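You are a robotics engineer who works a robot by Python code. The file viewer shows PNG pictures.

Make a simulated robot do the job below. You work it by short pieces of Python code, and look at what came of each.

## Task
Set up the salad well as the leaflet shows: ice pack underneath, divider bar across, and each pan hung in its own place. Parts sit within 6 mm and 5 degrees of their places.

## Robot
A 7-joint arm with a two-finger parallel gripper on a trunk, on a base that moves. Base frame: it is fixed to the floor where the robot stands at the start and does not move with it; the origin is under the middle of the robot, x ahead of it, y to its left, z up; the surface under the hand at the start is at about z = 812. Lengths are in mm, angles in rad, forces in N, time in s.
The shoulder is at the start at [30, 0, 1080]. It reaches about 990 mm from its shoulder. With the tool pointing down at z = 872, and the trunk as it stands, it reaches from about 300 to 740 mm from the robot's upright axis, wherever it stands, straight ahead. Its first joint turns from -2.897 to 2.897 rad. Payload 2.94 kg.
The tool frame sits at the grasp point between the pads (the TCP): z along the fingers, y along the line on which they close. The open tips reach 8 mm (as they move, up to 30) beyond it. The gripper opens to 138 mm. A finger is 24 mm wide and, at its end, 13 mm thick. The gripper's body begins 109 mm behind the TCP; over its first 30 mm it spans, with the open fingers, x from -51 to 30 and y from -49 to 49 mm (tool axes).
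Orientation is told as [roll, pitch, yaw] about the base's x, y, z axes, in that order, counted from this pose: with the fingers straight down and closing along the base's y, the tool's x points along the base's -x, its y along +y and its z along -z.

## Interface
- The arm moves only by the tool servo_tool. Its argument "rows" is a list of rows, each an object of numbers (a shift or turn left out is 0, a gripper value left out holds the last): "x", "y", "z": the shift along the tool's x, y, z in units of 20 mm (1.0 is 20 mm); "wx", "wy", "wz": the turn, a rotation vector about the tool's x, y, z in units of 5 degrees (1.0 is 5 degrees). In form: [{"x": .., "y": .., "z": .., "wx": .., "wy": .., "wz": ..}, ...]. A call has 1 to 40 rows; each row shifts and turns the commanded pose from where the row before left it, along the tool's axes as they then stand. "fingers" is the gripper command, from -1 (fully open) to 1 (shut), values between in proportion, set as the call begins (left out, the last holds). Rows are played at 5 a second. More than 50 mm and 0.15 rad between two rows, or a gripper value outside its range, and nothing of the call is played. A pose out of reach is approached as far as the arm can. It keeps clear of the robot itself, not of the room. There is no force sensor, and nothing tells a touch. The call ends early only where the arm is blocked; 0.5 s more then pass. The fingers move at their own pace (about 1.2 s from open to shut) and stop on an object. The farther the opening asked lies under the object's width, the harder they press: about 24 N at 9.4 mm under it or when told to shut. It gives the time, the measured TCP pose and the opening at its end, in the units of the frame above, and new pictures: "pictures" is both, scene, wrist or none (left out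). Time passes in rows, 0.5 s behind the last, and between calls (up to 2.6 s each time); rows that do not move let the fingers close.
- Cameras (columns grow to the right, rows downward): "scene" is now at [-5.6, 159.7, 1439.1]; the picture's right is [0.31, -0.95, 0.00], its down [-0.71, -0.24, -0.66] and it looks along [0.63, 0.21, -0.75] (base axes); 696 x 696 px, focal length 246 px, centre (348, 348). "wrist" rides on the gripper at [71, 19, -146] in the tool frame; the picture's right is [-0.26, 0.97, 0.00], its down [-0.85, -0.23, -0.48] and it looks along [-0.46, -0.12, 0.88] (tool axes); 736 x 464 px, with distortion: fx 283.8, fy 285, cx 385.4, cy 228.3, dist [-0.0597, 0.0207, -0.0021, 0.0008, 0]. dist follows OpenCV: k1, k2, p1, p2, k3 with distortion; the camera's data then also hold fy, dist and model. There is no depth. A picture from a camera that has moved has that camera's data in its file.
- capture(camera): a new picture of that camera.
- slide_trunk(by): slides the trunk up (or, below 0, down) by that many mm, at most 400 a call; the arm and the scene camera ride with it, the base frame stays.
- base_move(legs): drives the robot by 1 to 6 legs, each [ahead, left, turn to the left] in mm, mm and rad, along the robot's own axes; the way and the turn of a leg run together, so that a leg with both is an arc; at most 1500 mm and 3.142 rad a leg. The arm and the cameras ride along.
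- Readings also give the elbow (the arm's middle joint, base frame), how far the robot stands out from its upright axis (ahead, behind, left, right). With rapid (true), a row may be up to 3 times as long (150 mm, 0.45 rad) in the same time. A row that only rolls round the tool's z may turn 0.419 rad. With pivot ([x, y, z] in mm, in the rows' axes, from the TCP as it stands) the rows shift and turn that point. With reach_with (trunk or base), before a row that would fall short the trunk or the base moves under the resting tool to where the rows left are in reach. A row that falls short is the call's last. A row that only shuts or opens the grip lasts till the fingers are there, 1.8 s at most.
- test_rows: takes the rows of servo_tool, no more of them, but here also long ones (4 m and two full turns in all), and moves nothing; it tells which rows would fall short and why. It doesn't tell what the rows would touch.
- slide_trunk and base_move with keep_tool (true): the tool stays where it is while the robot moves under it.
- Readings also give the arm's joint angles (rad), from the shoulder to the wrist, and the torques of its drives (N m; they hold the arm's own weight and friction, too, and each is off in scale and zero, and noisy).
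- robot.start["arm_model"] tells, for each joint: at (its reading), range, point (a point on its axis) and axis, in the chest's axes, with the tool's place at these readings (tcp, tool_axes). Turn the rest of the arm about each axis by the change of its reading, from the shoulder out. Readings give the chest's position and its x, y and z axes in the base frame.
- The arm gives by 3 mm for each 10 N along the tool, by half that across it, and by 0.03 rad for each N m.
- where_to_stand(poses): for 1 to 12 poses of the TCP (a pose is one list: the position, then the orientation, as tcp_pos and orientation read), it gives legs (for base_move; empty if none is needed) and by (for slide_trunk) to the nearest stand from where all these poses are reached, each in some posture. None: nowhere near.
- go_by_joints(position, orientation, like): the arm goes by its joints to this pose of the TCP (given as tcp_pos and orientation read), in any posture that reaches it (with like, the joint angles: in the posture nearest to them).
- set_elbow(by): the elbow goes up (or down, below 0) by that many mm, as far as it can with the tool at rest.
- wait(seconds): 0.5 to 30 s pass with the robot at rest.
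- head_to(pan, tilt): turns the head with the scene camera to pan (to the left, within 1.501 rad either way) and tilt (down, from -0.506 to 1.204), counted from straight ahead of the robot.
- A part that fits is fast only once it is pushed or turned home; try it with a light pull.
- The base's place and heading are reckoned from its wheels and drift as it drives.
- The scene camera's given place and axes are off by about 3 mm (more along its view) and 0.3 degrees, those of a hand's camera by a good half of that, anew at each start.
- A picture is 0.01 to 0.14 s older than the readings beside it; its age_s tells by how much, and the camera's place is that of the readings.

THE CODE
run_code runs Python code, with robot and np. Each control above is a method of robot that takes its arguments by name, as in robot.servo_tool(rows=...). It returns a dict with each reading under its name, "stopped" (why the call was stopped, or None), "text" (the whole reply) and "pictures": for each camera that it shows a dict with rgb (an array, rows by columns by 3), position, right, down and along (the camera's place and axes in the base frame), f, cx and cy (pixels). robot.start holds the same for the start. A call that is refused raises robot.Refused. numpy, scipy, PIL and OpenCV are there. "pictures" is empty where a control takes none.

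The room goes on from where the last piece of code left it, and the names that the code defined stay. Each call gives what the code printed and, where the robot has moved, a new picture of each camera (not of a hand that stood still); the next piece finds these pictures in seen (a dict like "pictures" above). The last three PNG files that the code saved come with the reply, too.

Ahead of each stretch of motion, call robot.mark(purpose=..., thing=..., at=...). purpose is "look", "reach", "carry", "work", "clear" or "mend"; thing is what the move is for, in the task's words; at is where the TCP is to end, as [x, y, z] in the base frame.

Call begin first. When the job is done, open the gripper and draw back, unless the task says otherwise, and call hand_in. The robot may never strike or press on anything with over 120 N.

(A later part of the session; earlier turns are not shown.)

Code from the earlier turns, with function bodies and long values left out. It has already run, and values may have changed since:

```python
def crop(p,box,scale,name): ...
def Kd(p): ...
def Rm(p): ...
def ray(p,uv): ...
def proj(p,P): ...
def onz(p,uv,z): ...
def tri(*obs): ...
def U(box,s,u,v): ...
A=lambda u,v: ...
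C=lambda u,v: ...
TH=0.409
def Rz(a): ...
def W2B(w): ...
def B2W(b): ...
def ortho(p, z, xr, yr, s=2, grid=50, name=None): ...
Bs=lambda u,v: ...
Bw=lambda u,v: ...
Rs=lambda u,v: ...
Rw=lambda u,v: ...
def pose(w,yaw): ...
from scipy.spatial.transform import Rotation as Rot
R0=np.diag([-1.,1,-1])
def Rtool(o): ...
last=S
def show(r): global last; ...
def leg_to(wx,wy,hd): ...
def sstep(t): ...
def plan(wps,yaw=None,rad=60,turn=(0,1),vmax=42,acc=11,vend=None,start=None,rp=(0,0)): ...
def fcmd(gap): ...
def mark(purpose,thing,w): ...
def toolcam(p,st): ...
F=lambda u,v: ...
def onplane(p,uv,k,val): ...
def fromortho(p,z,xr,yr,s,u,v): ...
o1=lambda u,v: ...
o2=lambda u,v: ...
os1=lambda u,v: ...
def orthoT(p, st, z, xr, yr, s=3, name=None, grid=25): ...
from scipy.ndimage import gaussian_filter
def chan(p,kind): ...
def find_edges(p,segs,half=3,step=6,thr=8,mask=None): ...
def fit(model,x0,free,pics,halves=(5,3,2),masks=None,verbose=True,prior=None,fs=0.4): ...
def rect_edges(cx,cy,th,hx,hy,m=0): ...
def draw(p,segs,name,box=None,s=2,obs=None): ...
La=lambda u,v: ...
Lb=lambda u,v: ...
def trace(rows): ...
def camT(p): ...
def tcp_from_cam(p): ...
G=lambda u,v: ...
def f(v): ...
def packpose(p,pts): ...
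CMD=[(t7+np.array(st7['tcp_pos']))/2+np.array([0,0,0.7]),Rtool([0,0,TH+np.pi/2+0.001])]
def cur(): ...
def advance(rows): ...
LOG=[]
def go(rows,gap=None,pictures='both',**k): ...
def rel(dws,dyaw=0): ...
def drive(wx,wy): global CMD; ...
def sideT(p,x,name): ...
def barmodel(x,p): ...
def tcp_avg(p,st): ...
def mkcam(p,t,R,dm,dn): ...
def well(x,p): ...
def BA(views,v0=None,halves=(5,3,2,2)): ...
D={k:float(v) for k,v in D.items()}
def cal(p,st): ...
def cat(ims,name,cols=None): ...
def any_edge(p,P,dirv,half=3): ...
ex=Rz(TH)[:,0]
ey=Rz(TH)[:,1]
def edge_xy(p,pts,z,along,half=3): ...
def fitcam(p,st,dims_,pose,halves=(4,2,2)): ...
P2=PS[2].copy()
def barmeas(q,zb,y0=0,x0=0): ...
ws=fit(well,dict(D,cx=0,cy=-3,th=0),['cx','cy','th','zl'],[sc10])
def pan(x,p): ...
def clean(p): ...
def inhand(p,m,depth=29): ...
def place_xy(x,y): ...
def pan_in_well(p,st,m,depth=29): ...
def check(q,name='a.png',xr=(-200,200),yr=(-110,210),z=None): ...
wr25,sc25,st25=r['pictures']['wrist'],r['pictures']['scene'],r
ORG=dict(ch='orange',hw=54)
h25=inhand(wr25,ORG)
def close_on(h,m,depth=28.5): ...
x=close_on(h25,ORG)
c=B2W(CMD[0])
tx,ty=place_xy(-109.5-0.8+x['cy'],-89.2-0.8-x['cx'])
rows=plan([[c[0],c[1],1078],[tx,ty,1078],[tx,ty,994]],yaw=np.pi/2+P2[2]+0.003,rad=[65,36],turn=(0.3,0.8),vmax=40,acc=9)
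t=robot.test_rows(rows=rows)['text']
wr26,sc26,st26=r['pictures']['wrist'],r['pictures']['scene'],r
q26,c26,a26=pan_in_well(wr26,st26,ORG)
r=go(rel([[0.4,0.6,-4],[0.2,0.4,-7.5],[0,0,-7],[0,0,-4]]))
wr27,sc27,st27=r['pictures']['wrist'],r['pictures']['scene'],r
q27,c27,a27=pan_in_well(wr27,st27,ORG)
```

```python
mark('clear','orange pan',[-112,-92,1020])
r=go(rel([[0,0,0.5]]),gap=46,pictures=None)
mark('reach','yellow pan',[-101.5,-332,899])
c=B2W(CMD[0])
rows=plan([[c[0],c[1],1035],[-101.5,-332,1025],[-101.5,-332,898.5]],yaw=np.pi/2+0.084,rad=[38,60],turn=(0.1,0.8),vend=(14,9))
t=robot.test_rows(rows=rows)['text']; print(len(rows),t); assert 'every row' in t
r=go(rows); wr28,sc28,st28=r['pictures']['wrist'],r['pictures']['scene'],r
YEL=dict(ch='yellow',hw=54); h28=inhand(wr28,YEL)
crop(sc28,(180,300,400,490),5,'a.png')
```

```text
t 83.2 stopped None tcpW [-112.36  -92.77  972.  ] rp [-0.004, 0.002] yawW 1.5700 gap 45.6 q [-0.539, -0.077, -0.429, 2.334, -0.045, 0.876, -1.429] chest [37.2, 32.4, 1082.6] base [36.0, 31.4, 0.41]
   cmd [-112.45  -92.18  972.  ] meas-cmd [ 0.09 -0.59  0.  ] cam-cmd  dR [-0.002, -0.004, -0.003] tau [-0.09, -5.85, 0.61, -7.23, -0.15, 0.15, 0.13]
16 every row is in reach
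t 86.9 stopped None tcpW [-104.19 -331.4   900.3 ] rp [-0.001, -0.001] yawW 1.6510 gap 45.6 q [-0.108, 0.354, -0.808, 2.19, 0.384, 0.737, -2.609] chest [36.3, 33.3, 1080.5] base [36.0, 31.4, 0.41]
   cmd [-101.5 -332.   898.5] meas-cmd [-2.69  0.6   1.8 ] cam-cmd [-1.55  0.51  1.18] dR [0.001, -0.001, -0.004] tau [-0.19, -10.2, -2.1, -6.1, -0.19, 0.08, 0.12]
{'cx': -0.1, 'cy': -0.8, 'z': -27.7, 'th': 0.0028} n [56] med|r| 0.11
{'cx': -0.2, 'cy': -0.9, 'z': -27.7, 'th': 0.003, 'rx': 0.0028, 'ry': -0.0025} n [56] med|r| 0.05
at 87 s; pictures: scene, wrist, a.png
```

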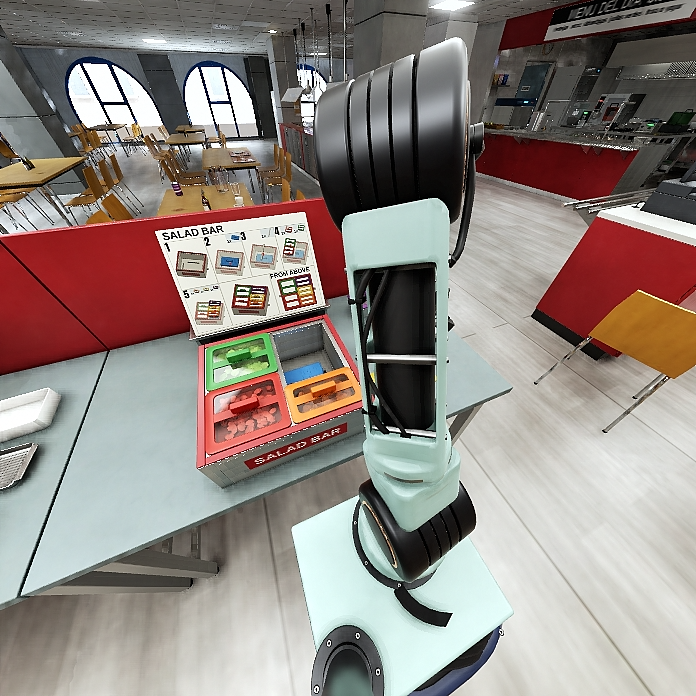

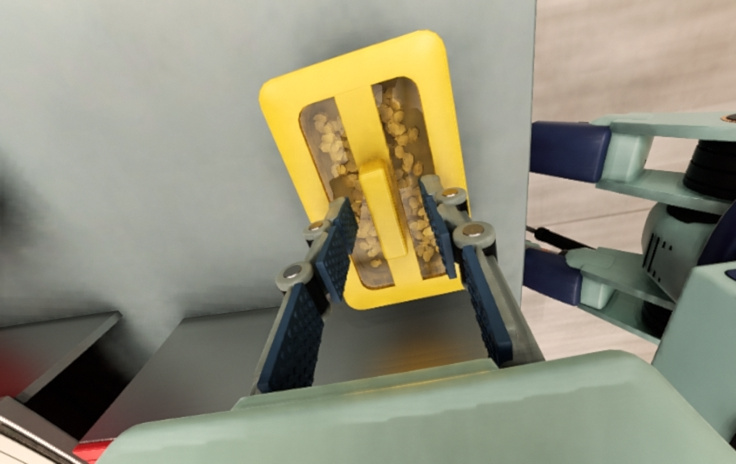

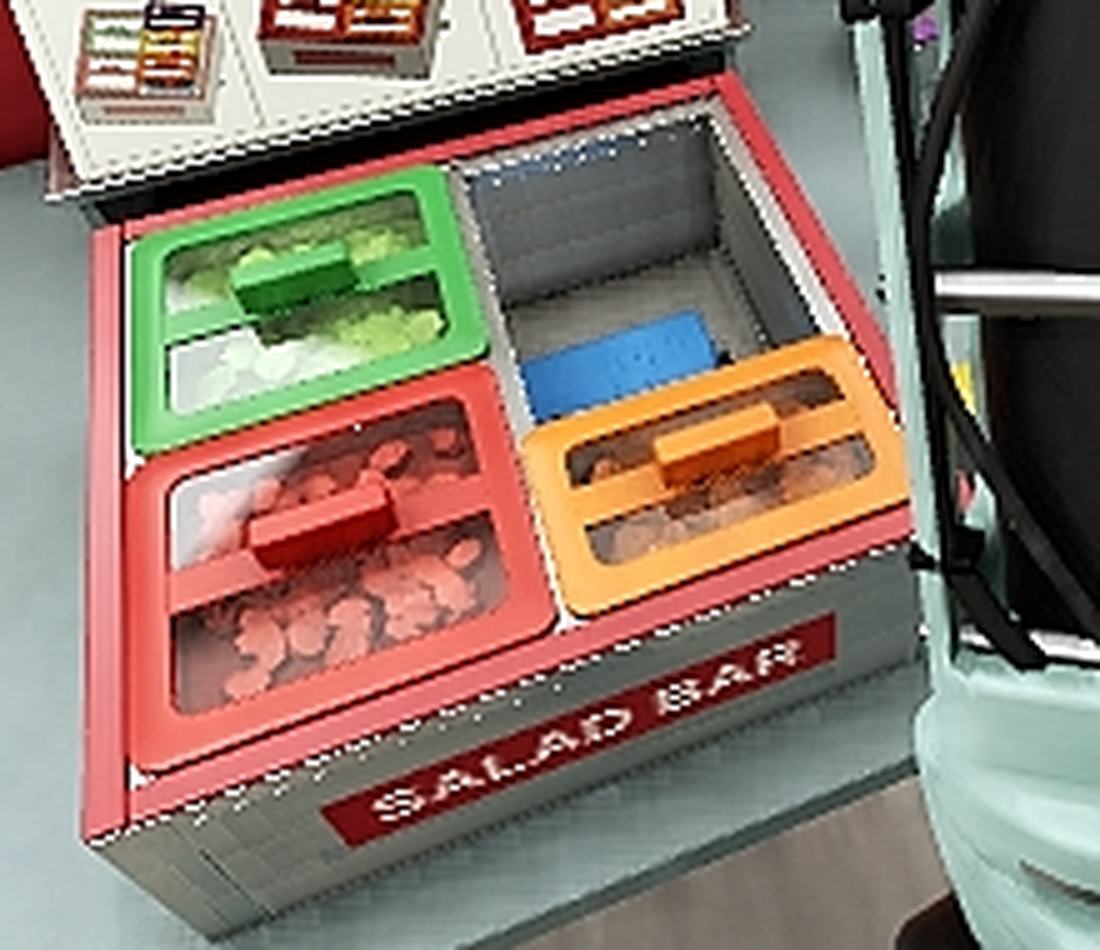

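```python
x=close_on(h28,YEL,depth=28.0); c=B2W(CMD[0])
tx,ty=place_xy(0.3-0.5+x['cy'],-89.2-0.5-x['cx'])
mark('carry','yellow pan',[tx,ty,972])
rows=plan([[c[0],c[1],1078],[tx,ty,1078],[tx,ty,993]],yaw=np.pi/2+P2[2]+0.003,rad=[65,36],turn=(0.3,0.8),vmax=40,acc=9)
t=robot.test_rows(rows=rows)['text']; print(len(rows),t); assert 'every row' in t
r=go(rows); wr29,sc29,st29=r['pictures']['wrist'],r['pictures']['scene'],r
q29,c29,a29=pan_in_well(wr29,st29,YEL); check(q29,yr=(-210,110))
```

```text
t 87.7 stopped None tcpW [-101.6  -331.21  899.8 ] rp [-0.001, -0.001] yawW 1.6510 gap 15.9 q [-0.108, 0.356, -0.806, 2.189, 0.386, 0.738, -2.608] chest [36.2, 33.4, 1080.5] base [36.0, 31.5, 0.41]
   cmd [-100.37 -332.03  898.84] meas-cmd [-1.23  0.81  0.96] cam-cmd [-1.58  1.93  1.11] dR [0.001, -0.001, -0.005] tau [0.32, -10.4, -2.52, -6.96, -0.05, -0.31, 0.01]
{'cx': -0.6, 'cy': 0.2, 'z': -27.5, 'th': 0.0024} n [62] med|r| 0.05
{'cx': -0.7, 'cy': 0.1, 'z': -27.4, 'th': 0.0022, 'rx': 0.0051, 'ry': -0.0027} n [62] med|r| 0.04
19 every row is in reach
t 92.5 stopped None tcpW [ -2.75 -93.09 994.4 ] rp [-0.001, 0.001] yawW 1.5690 gap 15.9 q [-0.59, 0.211, -0.588, 1.963, 0.138, 1.005, -1.63] chest [36.6, 33.5, 1080.7] base [36.0, 31.4, 0.41]
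   cmd [ -3.07 -91.99 993.  ] meas-cmd [ 0.33 -1.1   1.4 ] cam-cmd [ 1.13 -0.19  1.96] dR [-0.001, -0.001, -0.004] tau [-0.13, -12.35, -1.17, -9.58, -0.17, 0.17, 0.09]
{'cx': -0.7, 'cy': 0.4, 'z': -27.0, 'th': 0.0037} n [62] med|r| 0.08
{'cx': -0.7, 'cy': 0.4, 'z': -27.0, 'th': 0.0037, 'rx': 0.002, 'ry': 0.0011} n [62] med|r| 0.09
fitcam n 209 med 0.12 shift [0.24 0.86 0.96] [-0.0, -0.0008, 0.0001] tcp in well [  0.93 -88.86 995.64]
pan in well [  0.64 -89.63 968.6 ] yaw off 0.0026 tool tilt [-0.0011, 0.002]
at 93 s; pictures: scene, wrist, a.png
```

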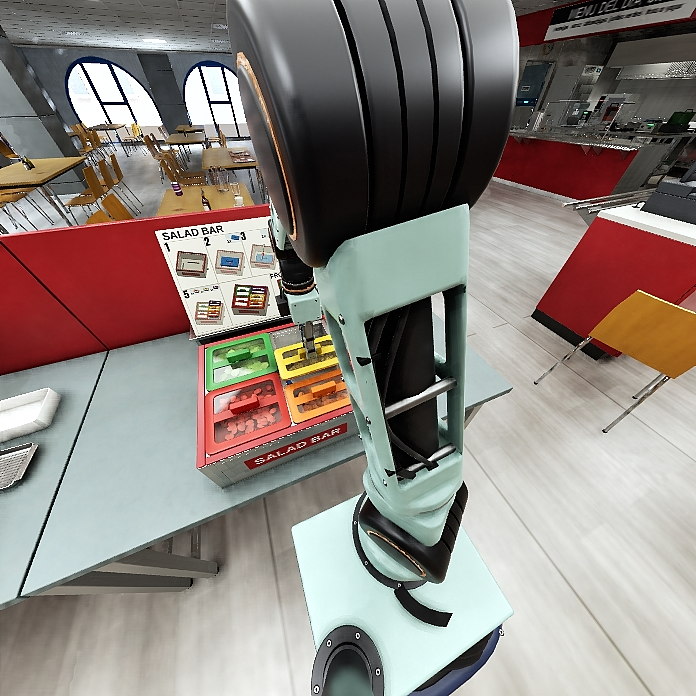

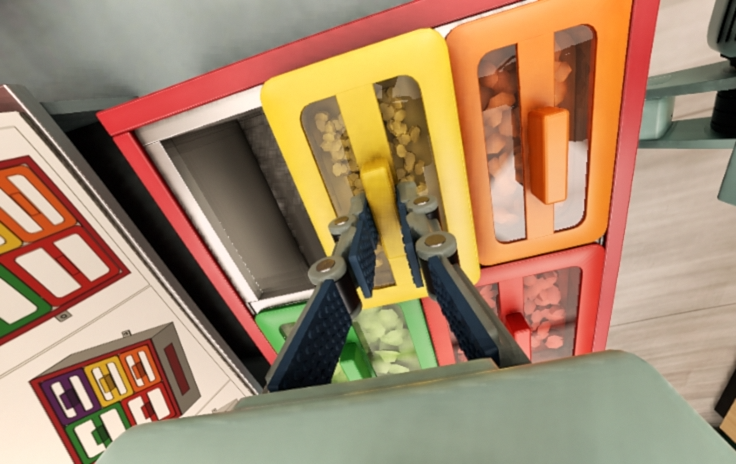

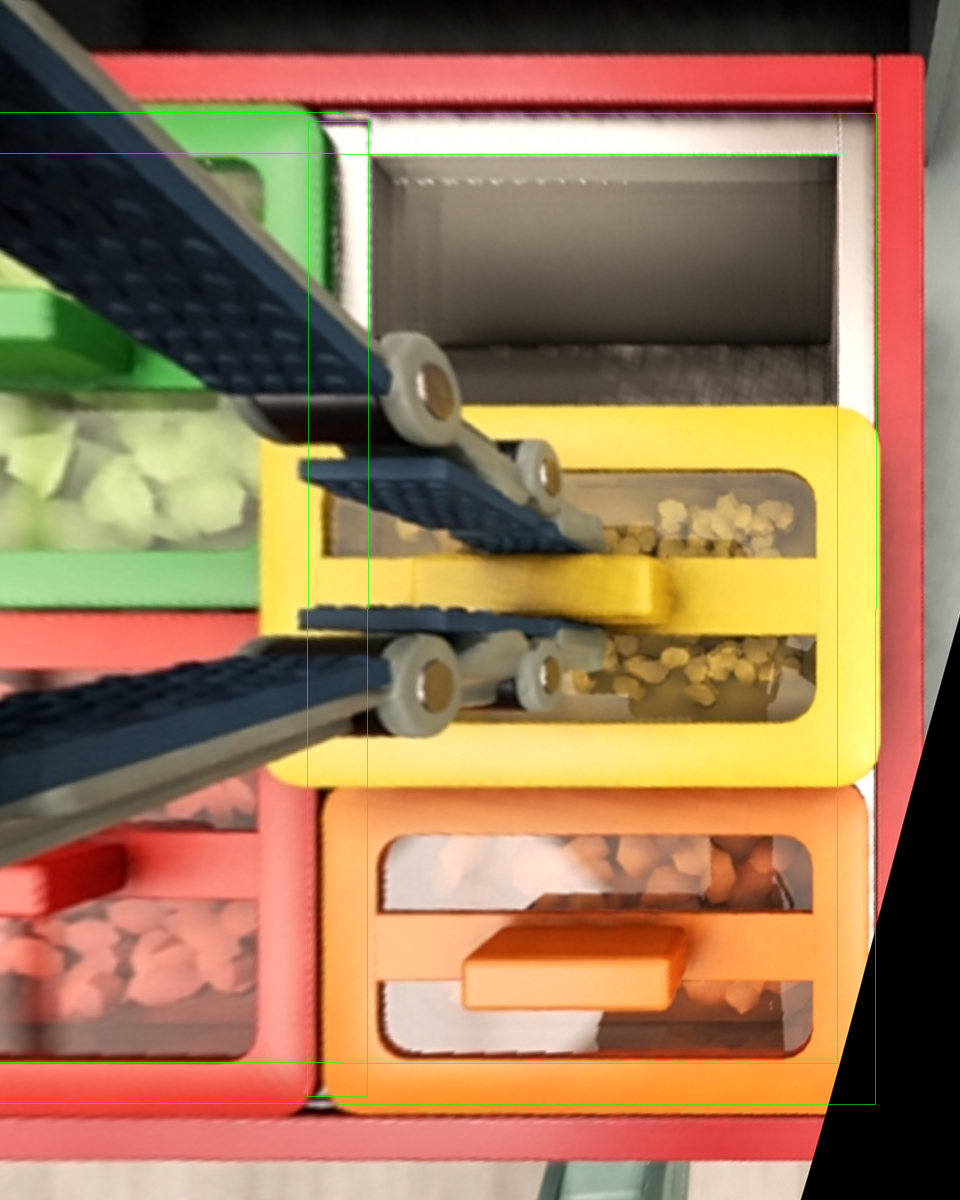

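```python
r=go(rel([[-0.2,0.2,-4.5],[0,0,-8.5],[0,0,-7.5],[0,0,-4]],dyaw=-0.001)); wr30,sc30,st30=r['pictures']['wrist'],r['pictures']['scene'],r
q30,c30,a30=pan_in_well(wr30,st30,YEL); check(q30,yr=(-210,110),z=944.4)
```

```text
t 93.6 stopped None tcpW [ -3.25 -90.47 971.3 ] rp [0.001, -0.001] yawW 1.5710 gap 15.9 q [-0.574, 0.248, -0.574, 1.997, 0.164, 0.942, -1.651] chest [36.4, 33.3, 1080.8] base [36.0, 31.4, 0.41]
   cmd [ -3.27 -91.79 968.5 ] meas-cmd [0.03 1.32 2.8 ] cam-cmd [2.1  0.31 3.07] dR [0.001, 0.001, -0.001] tau [-0.09, -10.9, -1.14, -8.13, -0.03, -0.06, 0.15]
{'cx': -0.5, 'cy': 0.1, 'z': -27.6, 'th': -0.0002} n [62] med|r| 0.12
{'cx': -0.5, 'cy': 0.0, 'z': -27.6, 'th': -0.0003, 'rx': 0.0045, 'ry': -0.003} n [62] med|r| 0.09
fitcam n 202 med 0.09 shift [-0.06  0.07  0.63] [-0.0012, -0.0002, -0.0009] tcp in well [  0.77 -87.99 972.07]
pan in well [  0.74 -88.53 944.52] yaw off -0.0014 tool tilt [0.0003, 0.0021]
at 94 s; pictures: scene, wrist, a.png
```

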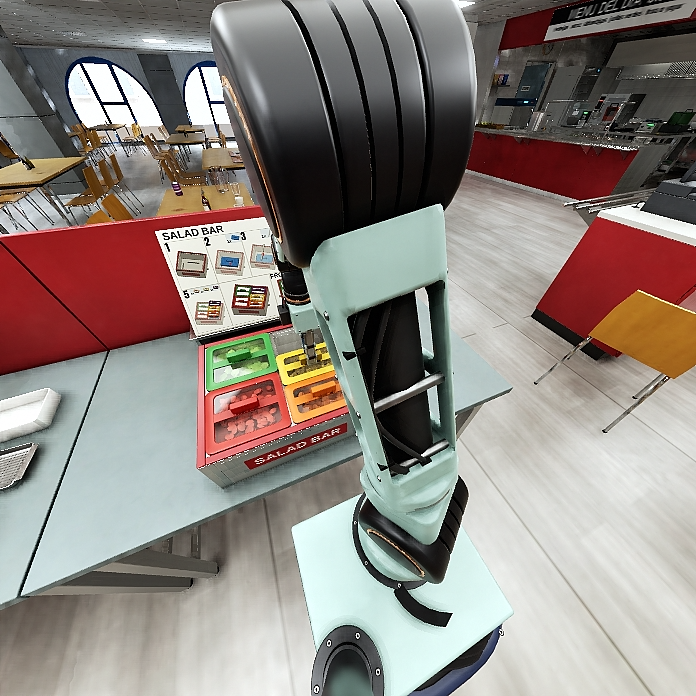

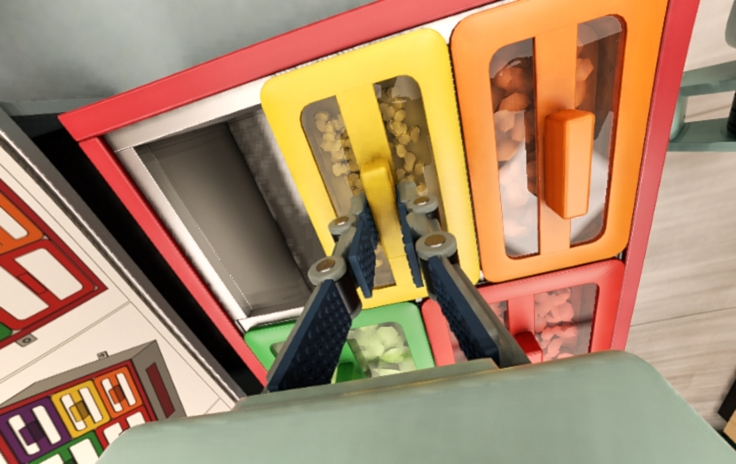

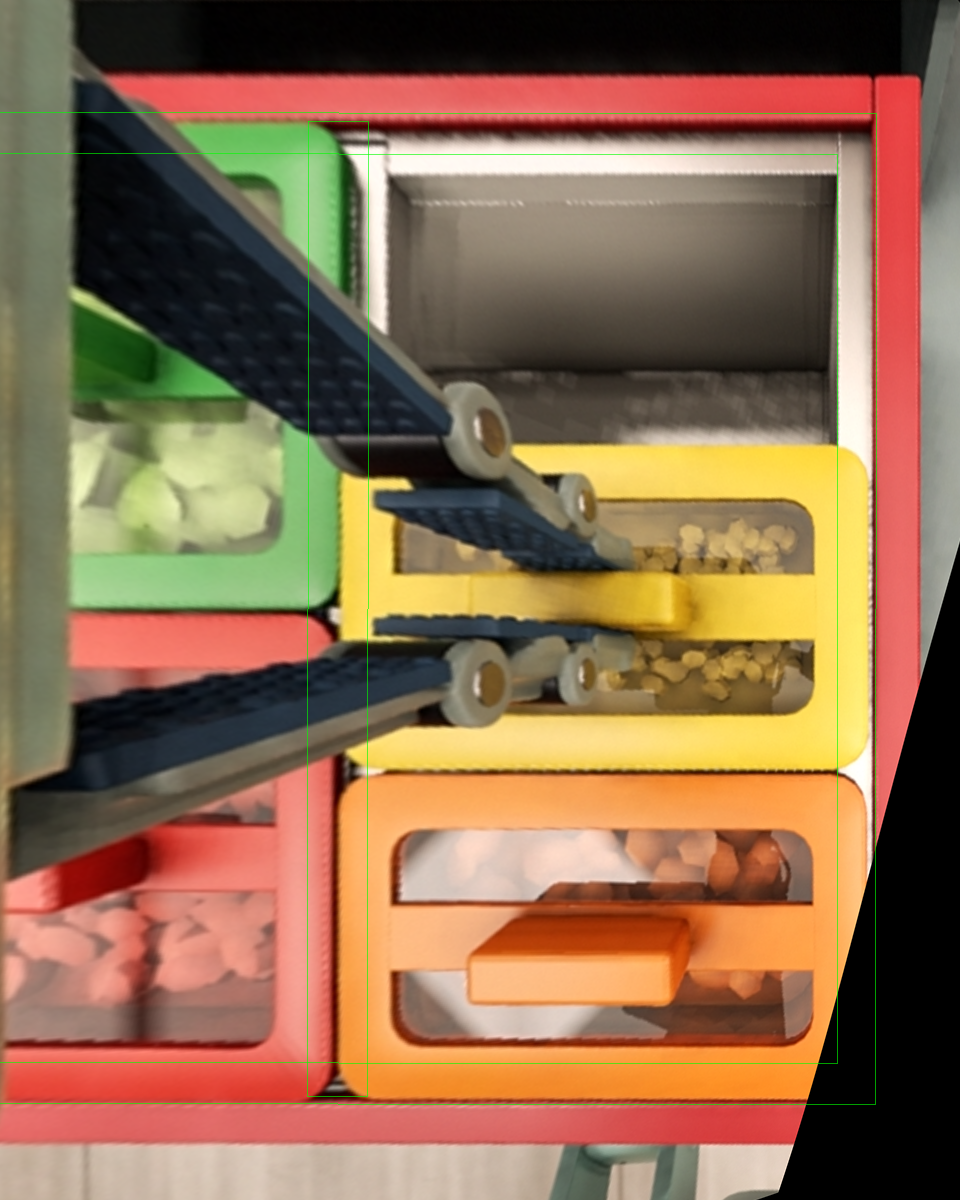

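```python
dx,dy=38,-232
c=B2W(CMD[0])
tr=plan([[c[0],c[1],1040],[304-dx,-429-dy,985],[304-dx,-429-dy,899]],yaw=np.pi/2+0.09,rad=[40,60]); t=robot.test_rows(rows=tr)['text']; print(t); assert 'every row' in t
mark('clear','yellow pan',[40,-125,1060])
r=go(rel([[0,0,1]]),gap=46,pictures=None)
r=go(plan([[c[0],c[1],1025],[50,-130,1065]],rad=[30],yaw=np.pi/2+0.04),pictures='wrist'); wr31,st31=r['pictures']['wrist'],r
mark('reach','purple pan',[304,-429,899])
r=drive(-443.3+dx,-120+dy)
```

```text
every row is in reach
t 94.4 stopped None tcpW [ -3.16 -90.51 971.2 ] rp [0.0, -0.001] yawW 1.5710 gap 45.5 q [-0.572, 0.248, -0.572, 1.997, 0.164, 0.942, -1.651] chest [36.3, 33.3, 1080.7] base [36.0, 31.4, 0.41]
   cmd [ -3.27 -91.79 969.5 ] meas-cmd [0.12 1.28 1.7 ] cam-cmd  dR [0.001, 0.0, -0.001] tau [-0.11, -10.91, -1.28, -7.26, -0.1, 0.12, 0.02]
t 96.2 stopped None tcpW [  50.24 -130.   1067.  ] rp [-0.004, -0.002] yawW 1.6090 gap 45.5 q [-0.494, 0.29, -0.639, 1.662, 0.183, 1.25, -1.789] chest [37.4, 33.3, 1081.3] base [36.0, 31.4, 0.41]
   cmd [  50. -130. 1065.] meas-cmd [ 0.24 -0.    2.  ] cam-cmd [0.99 0.54 2.08] dR [0.002, -0.004, -0.002] tau [-0.18, -11.95, -1.5, -8.22, -0.03, 0.06, 0.06]
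t 99.0 stopped None tcpW [  87.73 -359.33 1067.9 ] rp [-0.006, -0.002] yawW 1.6090 gap 45.5 q [-0.496, 0.288, -0.639, 1.663, 0.182, 1.246, -1.787] chest [162.2, -162.6, 1080.9] base [161.6, -161.0, 0.413]
   cmd [  88.75 -355.   1065.  ] meas-cmd [-1.02 -4.33  2.9 ] base [-404.64 -346.67    0.  ]
at 99 s; pictures: scene, wrist
```

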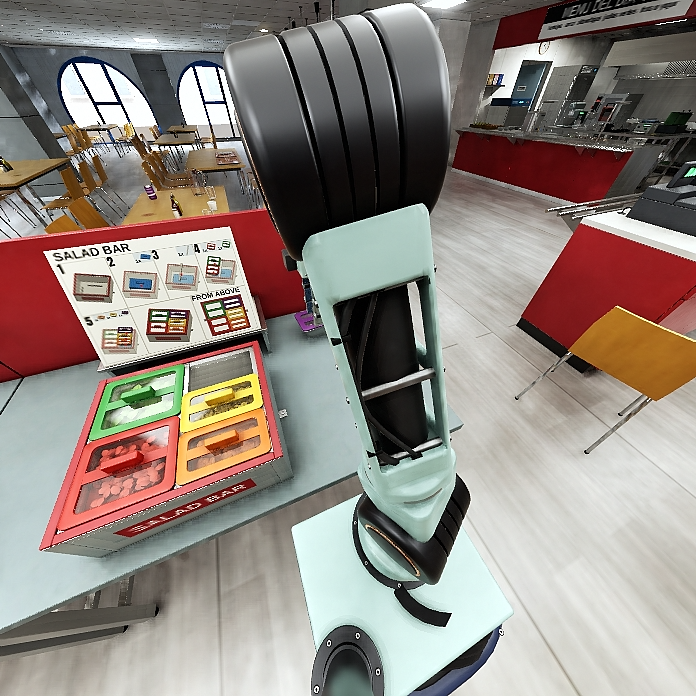

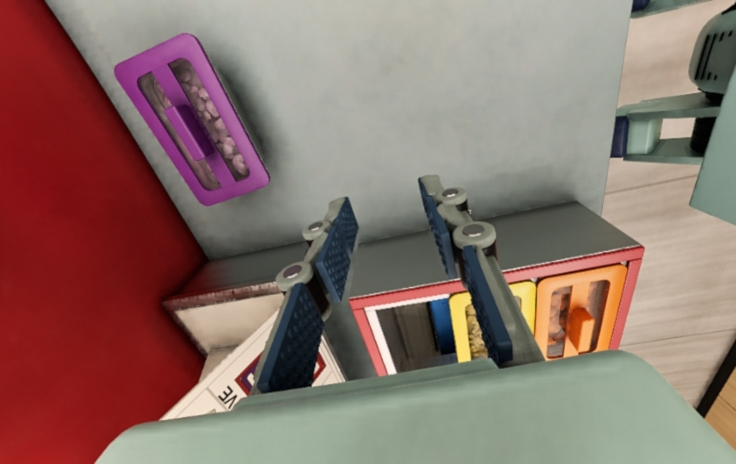

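```python
wr32,sc32,st32=seen['wrist'],seen['scene'],last
t,R=tcp_avg(wr32,st32); print(B2W(t),Rot.from_matrix(R@R0).as_euler('xyz')-[0,0,TH], Rot.from_matrix(CMD[1]@R0).as_euler('xyz')-[0,0,TH])
CMD[0]=t-Rz(TH)@np.array([0.6,0.3,2.0])
def wellout(x,p): return well(x,p)[:4]
q32=cal(wr32,st32)
a_=fit(wellout,ws,['cx','cy','th'],[sc25]); b_=fit(wellout,ws,['cx','cy','th'],[sc32],halves=(7,4,2))
c_=fit(lambda x,p:well(x,p)[:8],dict(D,cx=-3,cy=-3,th=0),['cx','cy','th'],[q32],halves=(7,4,2))
pu=fit(pan,dict(cx=304,cy=-429,th=0.09,hx=54,hy=88,ch='purple',z=872),['cx','cy','th','hx','hy'],[q32],halves=(7,4,2))
```

```text
[  87.89 -358.33 1067.51] [-0.   -0.    1.61] [0.   0.   1.61]
{'cx': -1.8, 'cy': -3.3, 'th': -0.0027} n [242] med|r| 0.15
{'cx': -2.2, 'cy': -2.2, 'th': -0.0041} n [242] med|r| 0.08
{'cx': -4.0, 'cy': -1.1, 'th': -0.0} n [166] med|r| 0.16
{'cx': 302.9, 'cy': -427.9, 'th': 0.0908, 'hx': 54.6, 'hy': 87.8} n [74] med|r| 0.04
at 99 s; pictures: none, as the robot has not moved
```

```python
P2=np.array([-3.5,-1.5,-0.001])
mark('reach','purple pan',[303,-428,899])
rows=plan([[303,-428,985],[303,-428,899]],yaw=np.pi/2+0.093,rad=[60],turn=(0.0,0.7),vend=(14,9))
t=robot.test_rows(rows=rows)['text']; print(len(rows),t); assert 'every row' in t
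r=go(rows); wr33,sc33,st33=r['pictures']['wrist'],r['pictures']['scene'],r
PUR=dict(ch='purple',hw=54); h33=inhand(wr33,PUR)
draw(h33[3],h33[2](h33[0],None),'a.png',s=1.6,obs=h33[0]['_obs'][0])
```

```text
13 every row is in reach
t 101.8 stopped None tcpW [ 305.11 -427.61  902.7 ] rp [-0.004, 0.0] yawW 1.6570 gap 45.5 q [-0.037, 1.114, -0.469, 0.717, 0.429, 1.37, -1.927] chest [162.4, -161.6, 1079.6] base [161.8, -161.3, 0.413]
   cmd [ 303. -428.  899.] meas-cmd [2.11 0.39 3.7 ] cam-cmd [ 1.92 -0.58  3.33] dR [0.0, -0.004, -0.007] tau [0.21, -24.24, -2.32, -7.68, -0.12, 0.1, 0.1]
{'cx': 0.9, 'cy': 2.1, 'z': -30.4, 'th': 0.006} n [58] med|r| 0.08
{'cx': 0.9, 'cy': 2.0, 'z': -30.4, 'th': 0.0061, 'rx': 0.0091, 'ry': -0.0016} n [57] med|r| 0.04
at 102 s; pictures: scene, wrist, a.png
```

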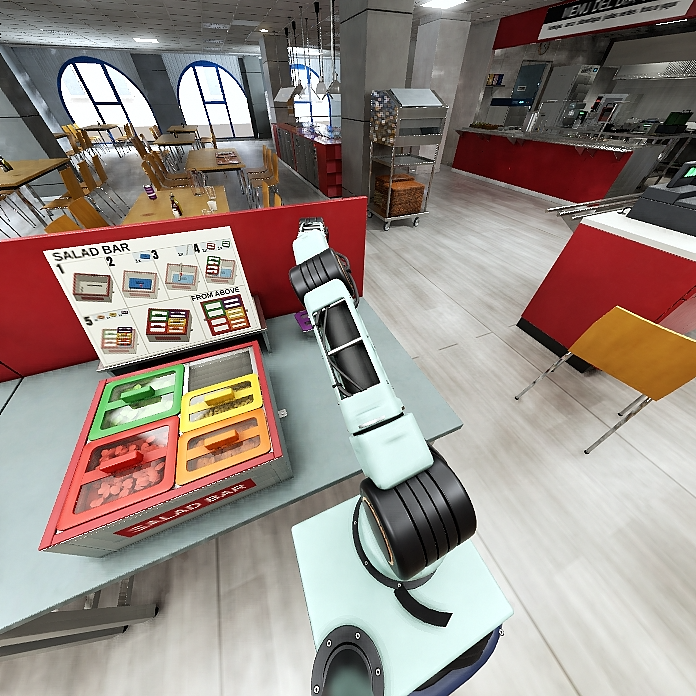

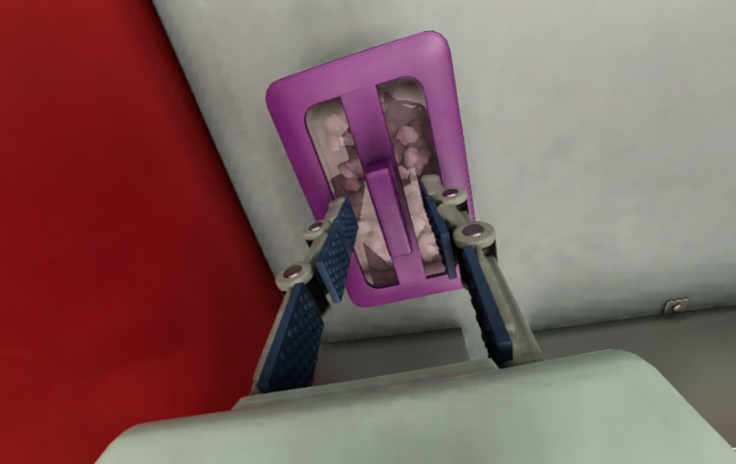

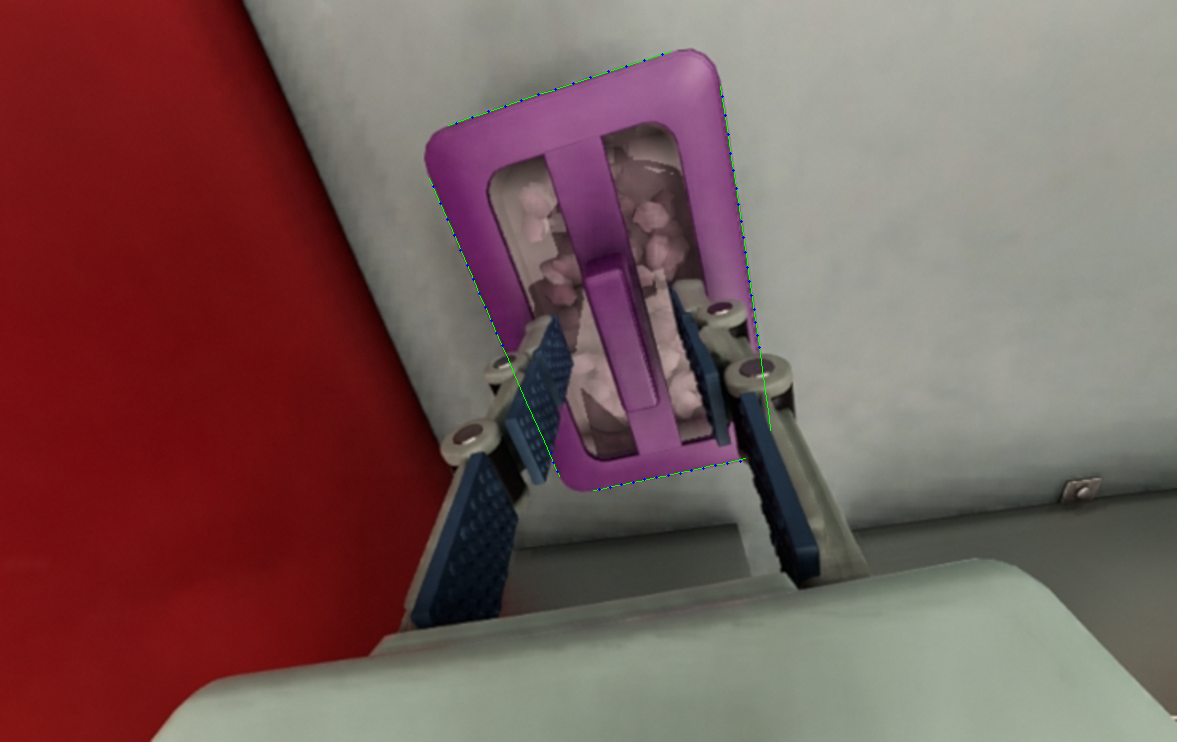

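```python
x=close_on(h33,PUR,depth=28.5); c=B2W(CMD[0])
tx,ty=place_xy(109.8-1.0+x['cy'],-89.2-0.5-x['cx'])
mark('carry','purple pan',[tx,ty,972])
rows=plan([[c[0]-8,c[1],960],[135,-385,1078],[tx,ty,1078],[tx,ty,992]],yaw=np.pi/2+P2[2]+0.004,rad=[45,110,36],turn=(0.2,0.7),vmax=40,acc=9)
t=robot.test_rows(rows=rows)['text']; print(len(rows),t); assert 'every row' in t
tr=trace(rows); print(tr)
assert all((p[0]<150 or p[1]<-360) and (p[2]>1060 or p[1]<-310 or np.hypot(p[0]-tx,p[1]-ty)<3) for p in tr)
r=go(rows); wr34,sc34,st34=r['pictures']['wrist'],r['pictures']['scene'],r
q34,c34,a34=pan_in_well(wr34,st34,PUR); check(q34,yr=(-210,110),z=944.4)
```

```text
t 102.5 stopped None tcpW [ 302.46 -427.44  900.6 ] rp [-0.008, -0.003] yawW 1.6660 gap 16.3 q [-0.044, 1.103, -0.468, 0.749, 0.428, 1.353, -1.939] chest [162.5, -161.6, 1079.6] base [161.8, -161.3, 0.413]
   cmd [ 301.07 -427.26  897.08] meas-cmd [ 1.38 -0.18  3.52] cam-cmd [1.77 0.41 1.79] dR [0.004, -0.008, -0.002] tau [-0.21, -23.62, -2.55, -7.43, -0.22, 0.22, -0.01]
{'cx': -0.1, 'cy': 0.4, 'z': -28.4, 'th': 0.0038} n [62] med|r| 0.03
{'cx': -0.1, 'cy': 0.2, 'z': -28.3, 'th': 0.0037, 'rx': 0.0074, 'ry': -0.0007} n [62] med|r| 0.03
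21 every row is in reach
[[ 300.43 -427.26  902.18    1.67]
 [ 298.72 -427.26  915.55    1.67]
 [ 293.97 -426.66  936.81    1.67]
 [ 280.47 -423.67  963.48    1.67]
 [ 254.17 -416.86  989.04    1.67]
 [ 223.99 -408.79 1011.57    1.67]
 [ 194.13 -398.87 1033.71    1.66]
 [ 166.84 -380.26 1053.21    1.64]
 [ 145.31 -351.98 1067.56    1.62]
 [ 131.49 -317.04 1075.47    1.61]
 [ 124.47 -279.32 1077.96    1.59]
 [ 120.57 -241.   1078.      1.58]
 [ 116.73 -202.67 1078.      1.57]
 [ 112.89 -164.39 1078.      1.57]
 [ 109.55 -131.05 1078.      1.57]
 [ 107.11 -106.64 1073.71    1.57]
 [ 105.81  -93.68 1058.3     1.57]
 [ 105.57  -91.24 1032.45    1.57]
 [ 105.57  -91.24 1010.62    1.57]
 [ 105.57  -91.24  997.14    1.57]
 [ 105.57  -91.24  992.      1.57]]
t 107.0 stopped None tcpW [107.83 -91.43 994.3 ] rp [-0.003, 0.001] yawW 1.5710 gap 16.3 q [-0.819, 0.567, -0.489, 1.454, 0.274, 1.185, -1.276] chest [162.7, -161.2, 1079.8] base [161.8, -161.3, 0.413]
   cmd [105.57 -91.24 992.  ] meas-cmd [ 2.27 -0.19  2.3 ] cam-cmd [3.37 0.41 2.71] dR [-0.001, -0.003, -0.003] tau [0.0, -19.53, -2.72, -9.45, -0.1, 0.27, 0.04]
{'cx': -4.2, 'cy': -0.5, 'z': -23.8, 'th': 0.0025} n [50] med|r| 0.07
{'cx': -4.9, 'cy': -0.6, 'z': -23.4, 'th': 0.002, 'rx': 0.0079, 'ry': -0.0069} n [50] med|r| 0.05
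fitcam n 80 med 0.05 shift [ 0.35 -0.44  0.78] [0.0006, 0.0005, -0.0004] tcp in well [112.24 -90.07 995.28]
pan in well [112.9  -94.12 971.52] yaw off 0.0031 tool tilt [-0.0033, 0.0004]
at 107 s; pictures: scene, wrist, a.png
```

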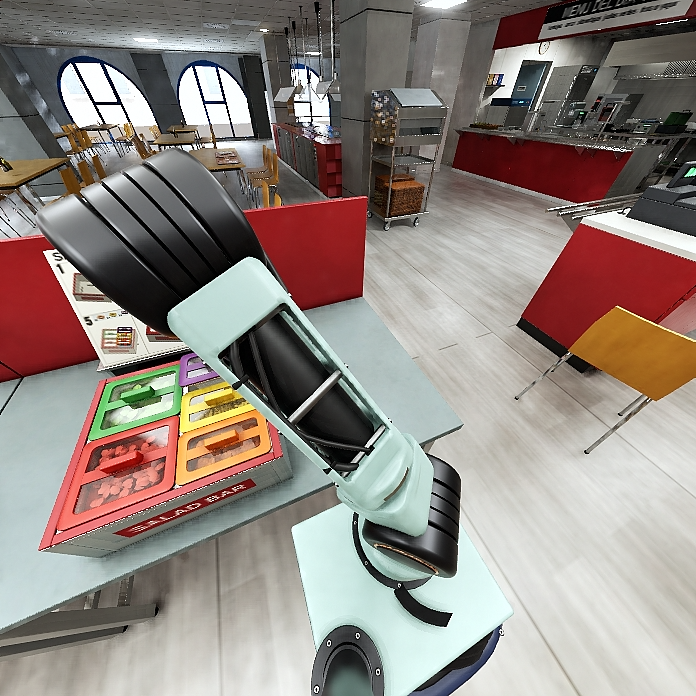

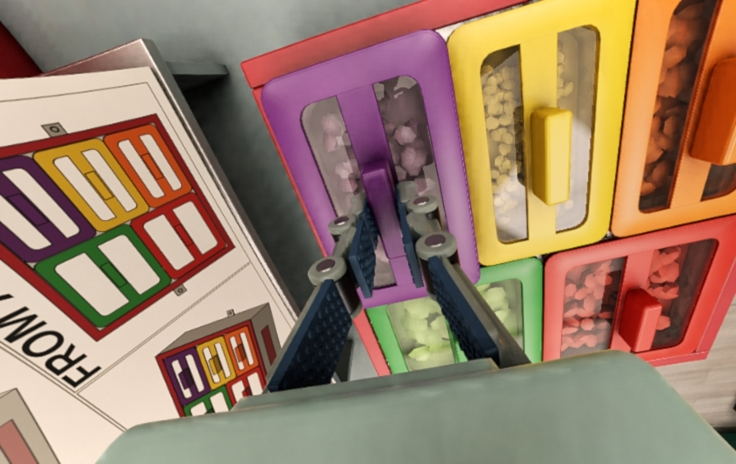

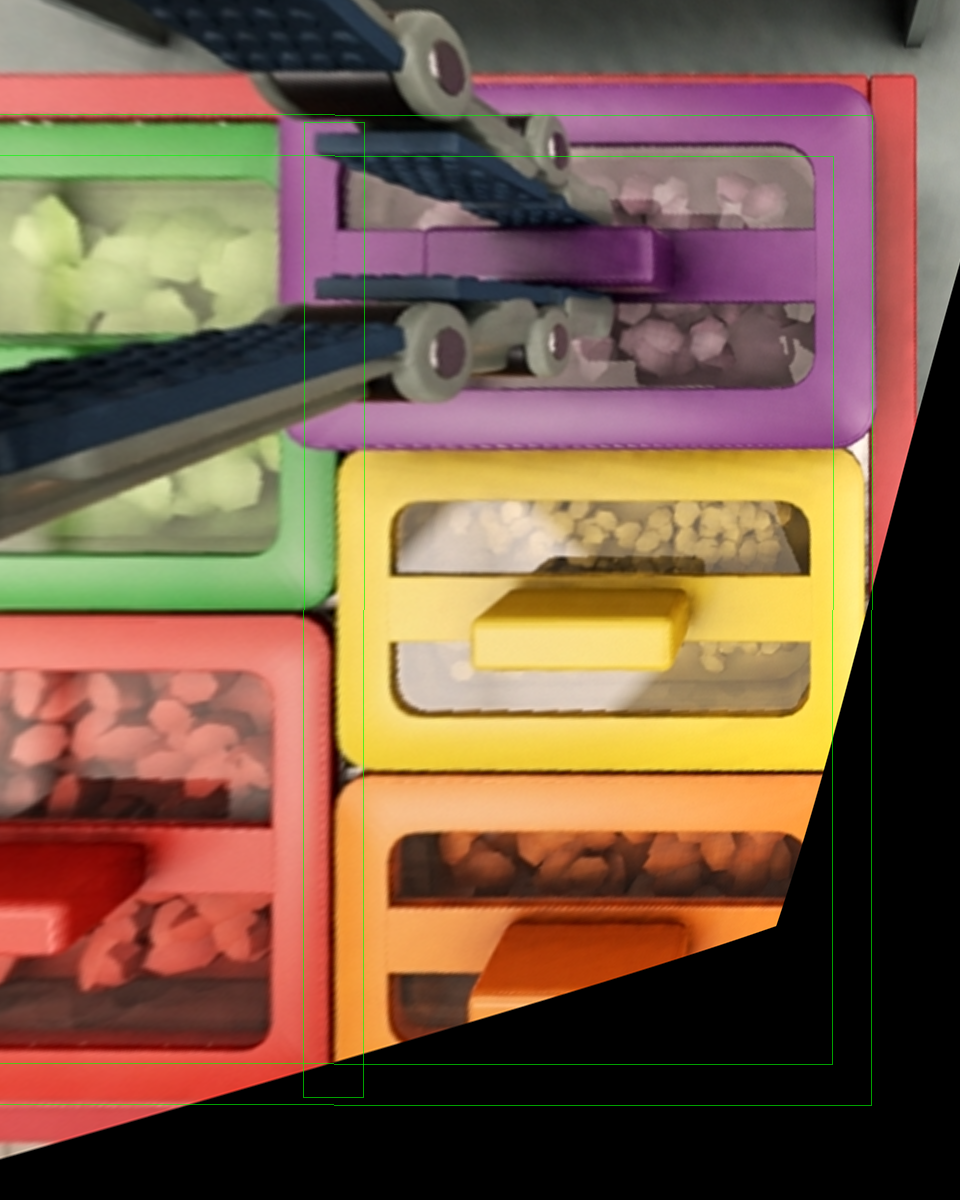

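```python
def addch(p):
    a=p['rgb'].astype(float); p['_p2']=gaussian_filter(a[...,2]-a[...,1],0.5); return p
PUR=dict(ch='p2',hw=54)
inhand(addch(LOG[-2][0]['pictures']['wrist']),PUR)
q34,c34,a34=pan_in_well(addch(wr34),st34,PUR)
h=inhand(wr34,PUR); draw(h[3],h[2](h[0],None),'a.png',(230,0,560,340),3,obs=h[0]['_obs'][0])
def lidpose(q,x,y,hx,ch,z=944.4):
    c=place_xy(x,y); f=fit(pan,dict(cx=c[0],cy=c[1],th=P2[2],hx=hx,hy=88,z=z,ch=ch),['cx','cy','th'],[q],halves=(3,2,2),verbose=False)
    v=Rz(-P2[2])@np.array([f['cx']-P2[0],f['cy']-P2[1],0]); print(ch,v[:2],'%.4f'%(f['th']-P2[2]),len(f['_obs'][0])); return f
# window frames of the yellow lid, now and when it was set
for q,PP in ((q30,np.array([-3.04,-2.92])),(q34,P2[:2])):
    ys=PP[1]+np.linspace(-150,-125,5)
    f_=edge_xy(q,np.c_[np.full(5,PP[0]+36.5),ys],944.4,ey)[:,0]-PP[0]; n_=edge_xy(q,np.c_[np.full(5,PP[0]-35),ys],944.4,ey)[:,0]-PP[0]
    r_=edge_xy(q,np.c_[PP[0]+np.linspace(-25,25,5),np.full(5,PP[1]-158.5)],944.4,ex)[:,1]-PP[1]
    print('yellow window far %.2f near %.2f right %.2f'%(np.median(f_),np.median(n_),np.median(r_)))
e=edge_xy(q34,np.c_[np.full(8,P2[0]+180.),np.r_[np.linspace(-190,-150,4),np.linspace(40,90,4)]],D['zl']+D['h'],ey,2); print('far outer',e[:,0]-P2[0])
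e=edge_xy(q34,np.c_[np.linspace(40,170,8),np.full(8,P2[1]-194.)],D['zl']+D['h'],ex,2); print('right outer',e[:,1]-P2[1])
```

```text
{'cx': -0.1, 'cy': 0.4, 'z': -28.5, 'th': 0.0039} n [62] med|r| 0.04
{'cx': -0.1, 'cy': 0.3, 'z': -28.3, 'th': 0.0038, 'rx': 0.0073, 'ry': -0.0007} n [62] med|r| 0.03
{'cx': -0.2, 'cy': 0.4, 'z': -28.0, 'th': 0.0032} n [62] med|r| 0.05
{'cx': -0.2, 'cy': 0.3, 'z': -27.9, 'th': 0.0031, 'rx': 0.0066, 'ry': 0.0013} n [62] med|r| 0.05
fitcam n 80 med 0.05 shift [ 0.35 -0.44  0.78] [0.0006, 0.0005, -0.0004] tcp in well [112.24 -90.07 995.28]
pan in well [112.04 -90.17 967.25] yaw off 0.0038 tool tilt [-0.0033, 0.0004]
{'cx': -0.2, 'cy': 0.4, 'z': -28.0, 'th': 0.0032} n [62] med|r| 0.05
{'cx': -0.2, 'cy': 0.3, 'z': -27.9, 'th': 0.0031, 'rx': 0.0066, 'ry': 0.0013} n [62] med|r| 0.05
yellow window far 36.96 near -35.44 right -158.59
yellow window far 36.67 near -35.71 right -158.62
far outer [179.28 179.34 179.35 179.4  179.   178.66 179.62 179.59]
right outer [-193.28 -193.37 -194.37 -194.35 -194.34 -194.3  -194.3  -194.3 ]
at 107 s; pictures: a.png
```

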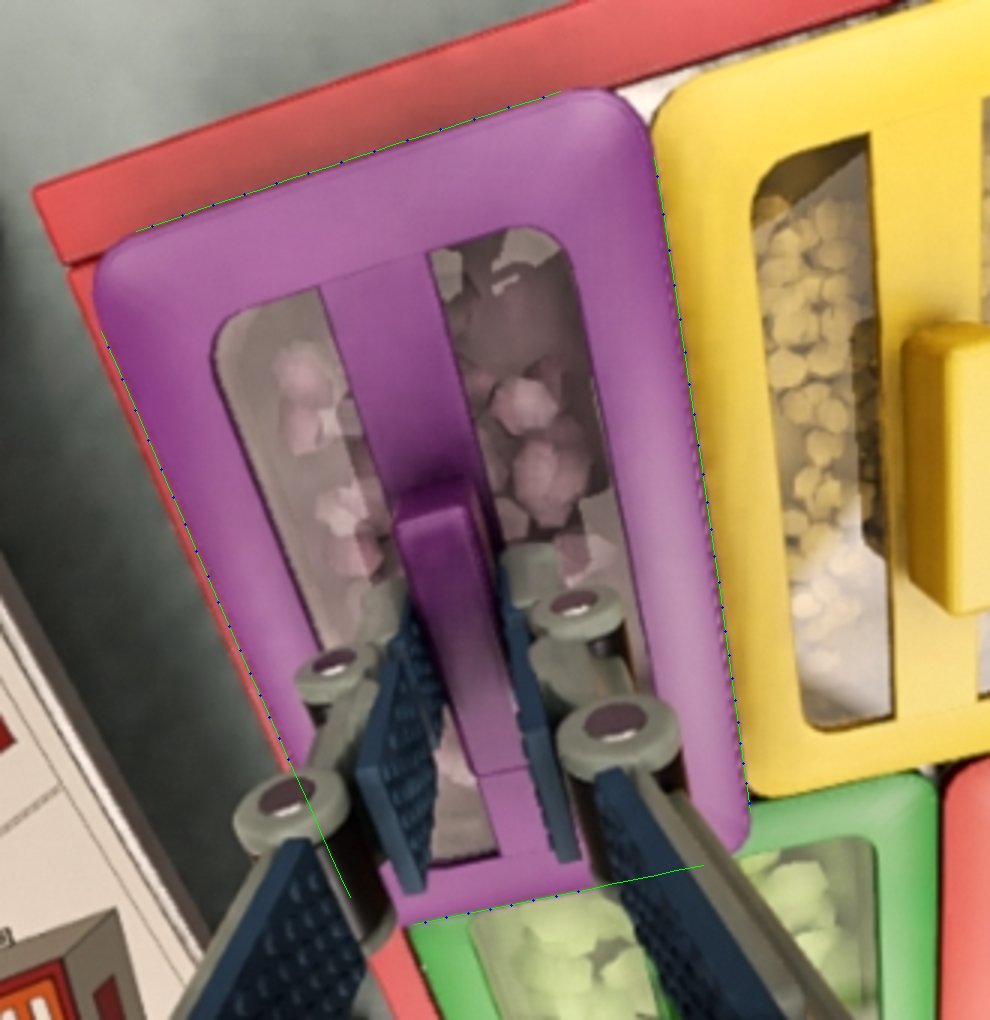

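```python
r=go(rel([[-1.3,0.4,-3.5],[-0.9,0.2,-6],[0,0,-3.5]],dyaw=-0.002),pictures='wrist'); wr35,st35=addch(r['pictures']['wrist']),r
q35,c35,a35=pan_in_well(wr35,st35,PUR); check(q35,yr=(-210,110),z=944.4)
def yelwin(q):
    PP=P2; ys=PP[1]+np.linspace(-150,-125,5)
    f_=edge_xy(q,np.c_[np.full(5,PP[0]+36.5),ys],944.4,ey)[:,0]-PP[0]; n_=edge_xy(q,np.c_[np.full(5,PP[0]-35),ys],944.4,ey)[:,0]-PP[0]
    print('yellow centre %.2f'%((np.median(f_)+np.median(n_))/2))
yelwin(q35)
```

```text
t 108.0 stopped None tcpW [105.45 -90.39 980.4 ] rp [-0.003, 0.001] yawW 1.5710 gap 16.3 q [-0.82, 0.576, -0.48, 1.48, 0.279, 1.15, -1.276] chest [162.7, -161.3, 1079.8] base [161.8, -161.3, 0.413]
   cmd [103.37 -90.64 979.  ] meas-cmd [2.08 0.24 1.4 ] cam-cmd [ 3.09 -0.28  3.06] dR [-0.001, -0.003, -0.001] tau [0.29, -19.36, -2.87, -9.42, -0.03, 0.23, 0.01]
{'cx': -0.2, 'cy': 0.4, 'z': -28.0, 'th': 0.0031} n [62] med|r| 0.06
{'cx': -0.1, 'cy': 0.3, 'z': -27.8, 'th': 0.0031, 'rx': 0.009, 'ry': 0.0021} n [63] med|r| 0.04
fitcam n 81 med 0.11 shift [0.37 0.7  0.57] [0.0001, -0.0003, 0.0002] tcp in well [109.82 -88.45 981.8 ]
pan in well [109.61 -88.53 953.75] yaw off 0.0037 tool tilt [-0.0036, 0.001]
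yellow centre 0.10
at 108 s; pictures: scene, wrist, a.png
```

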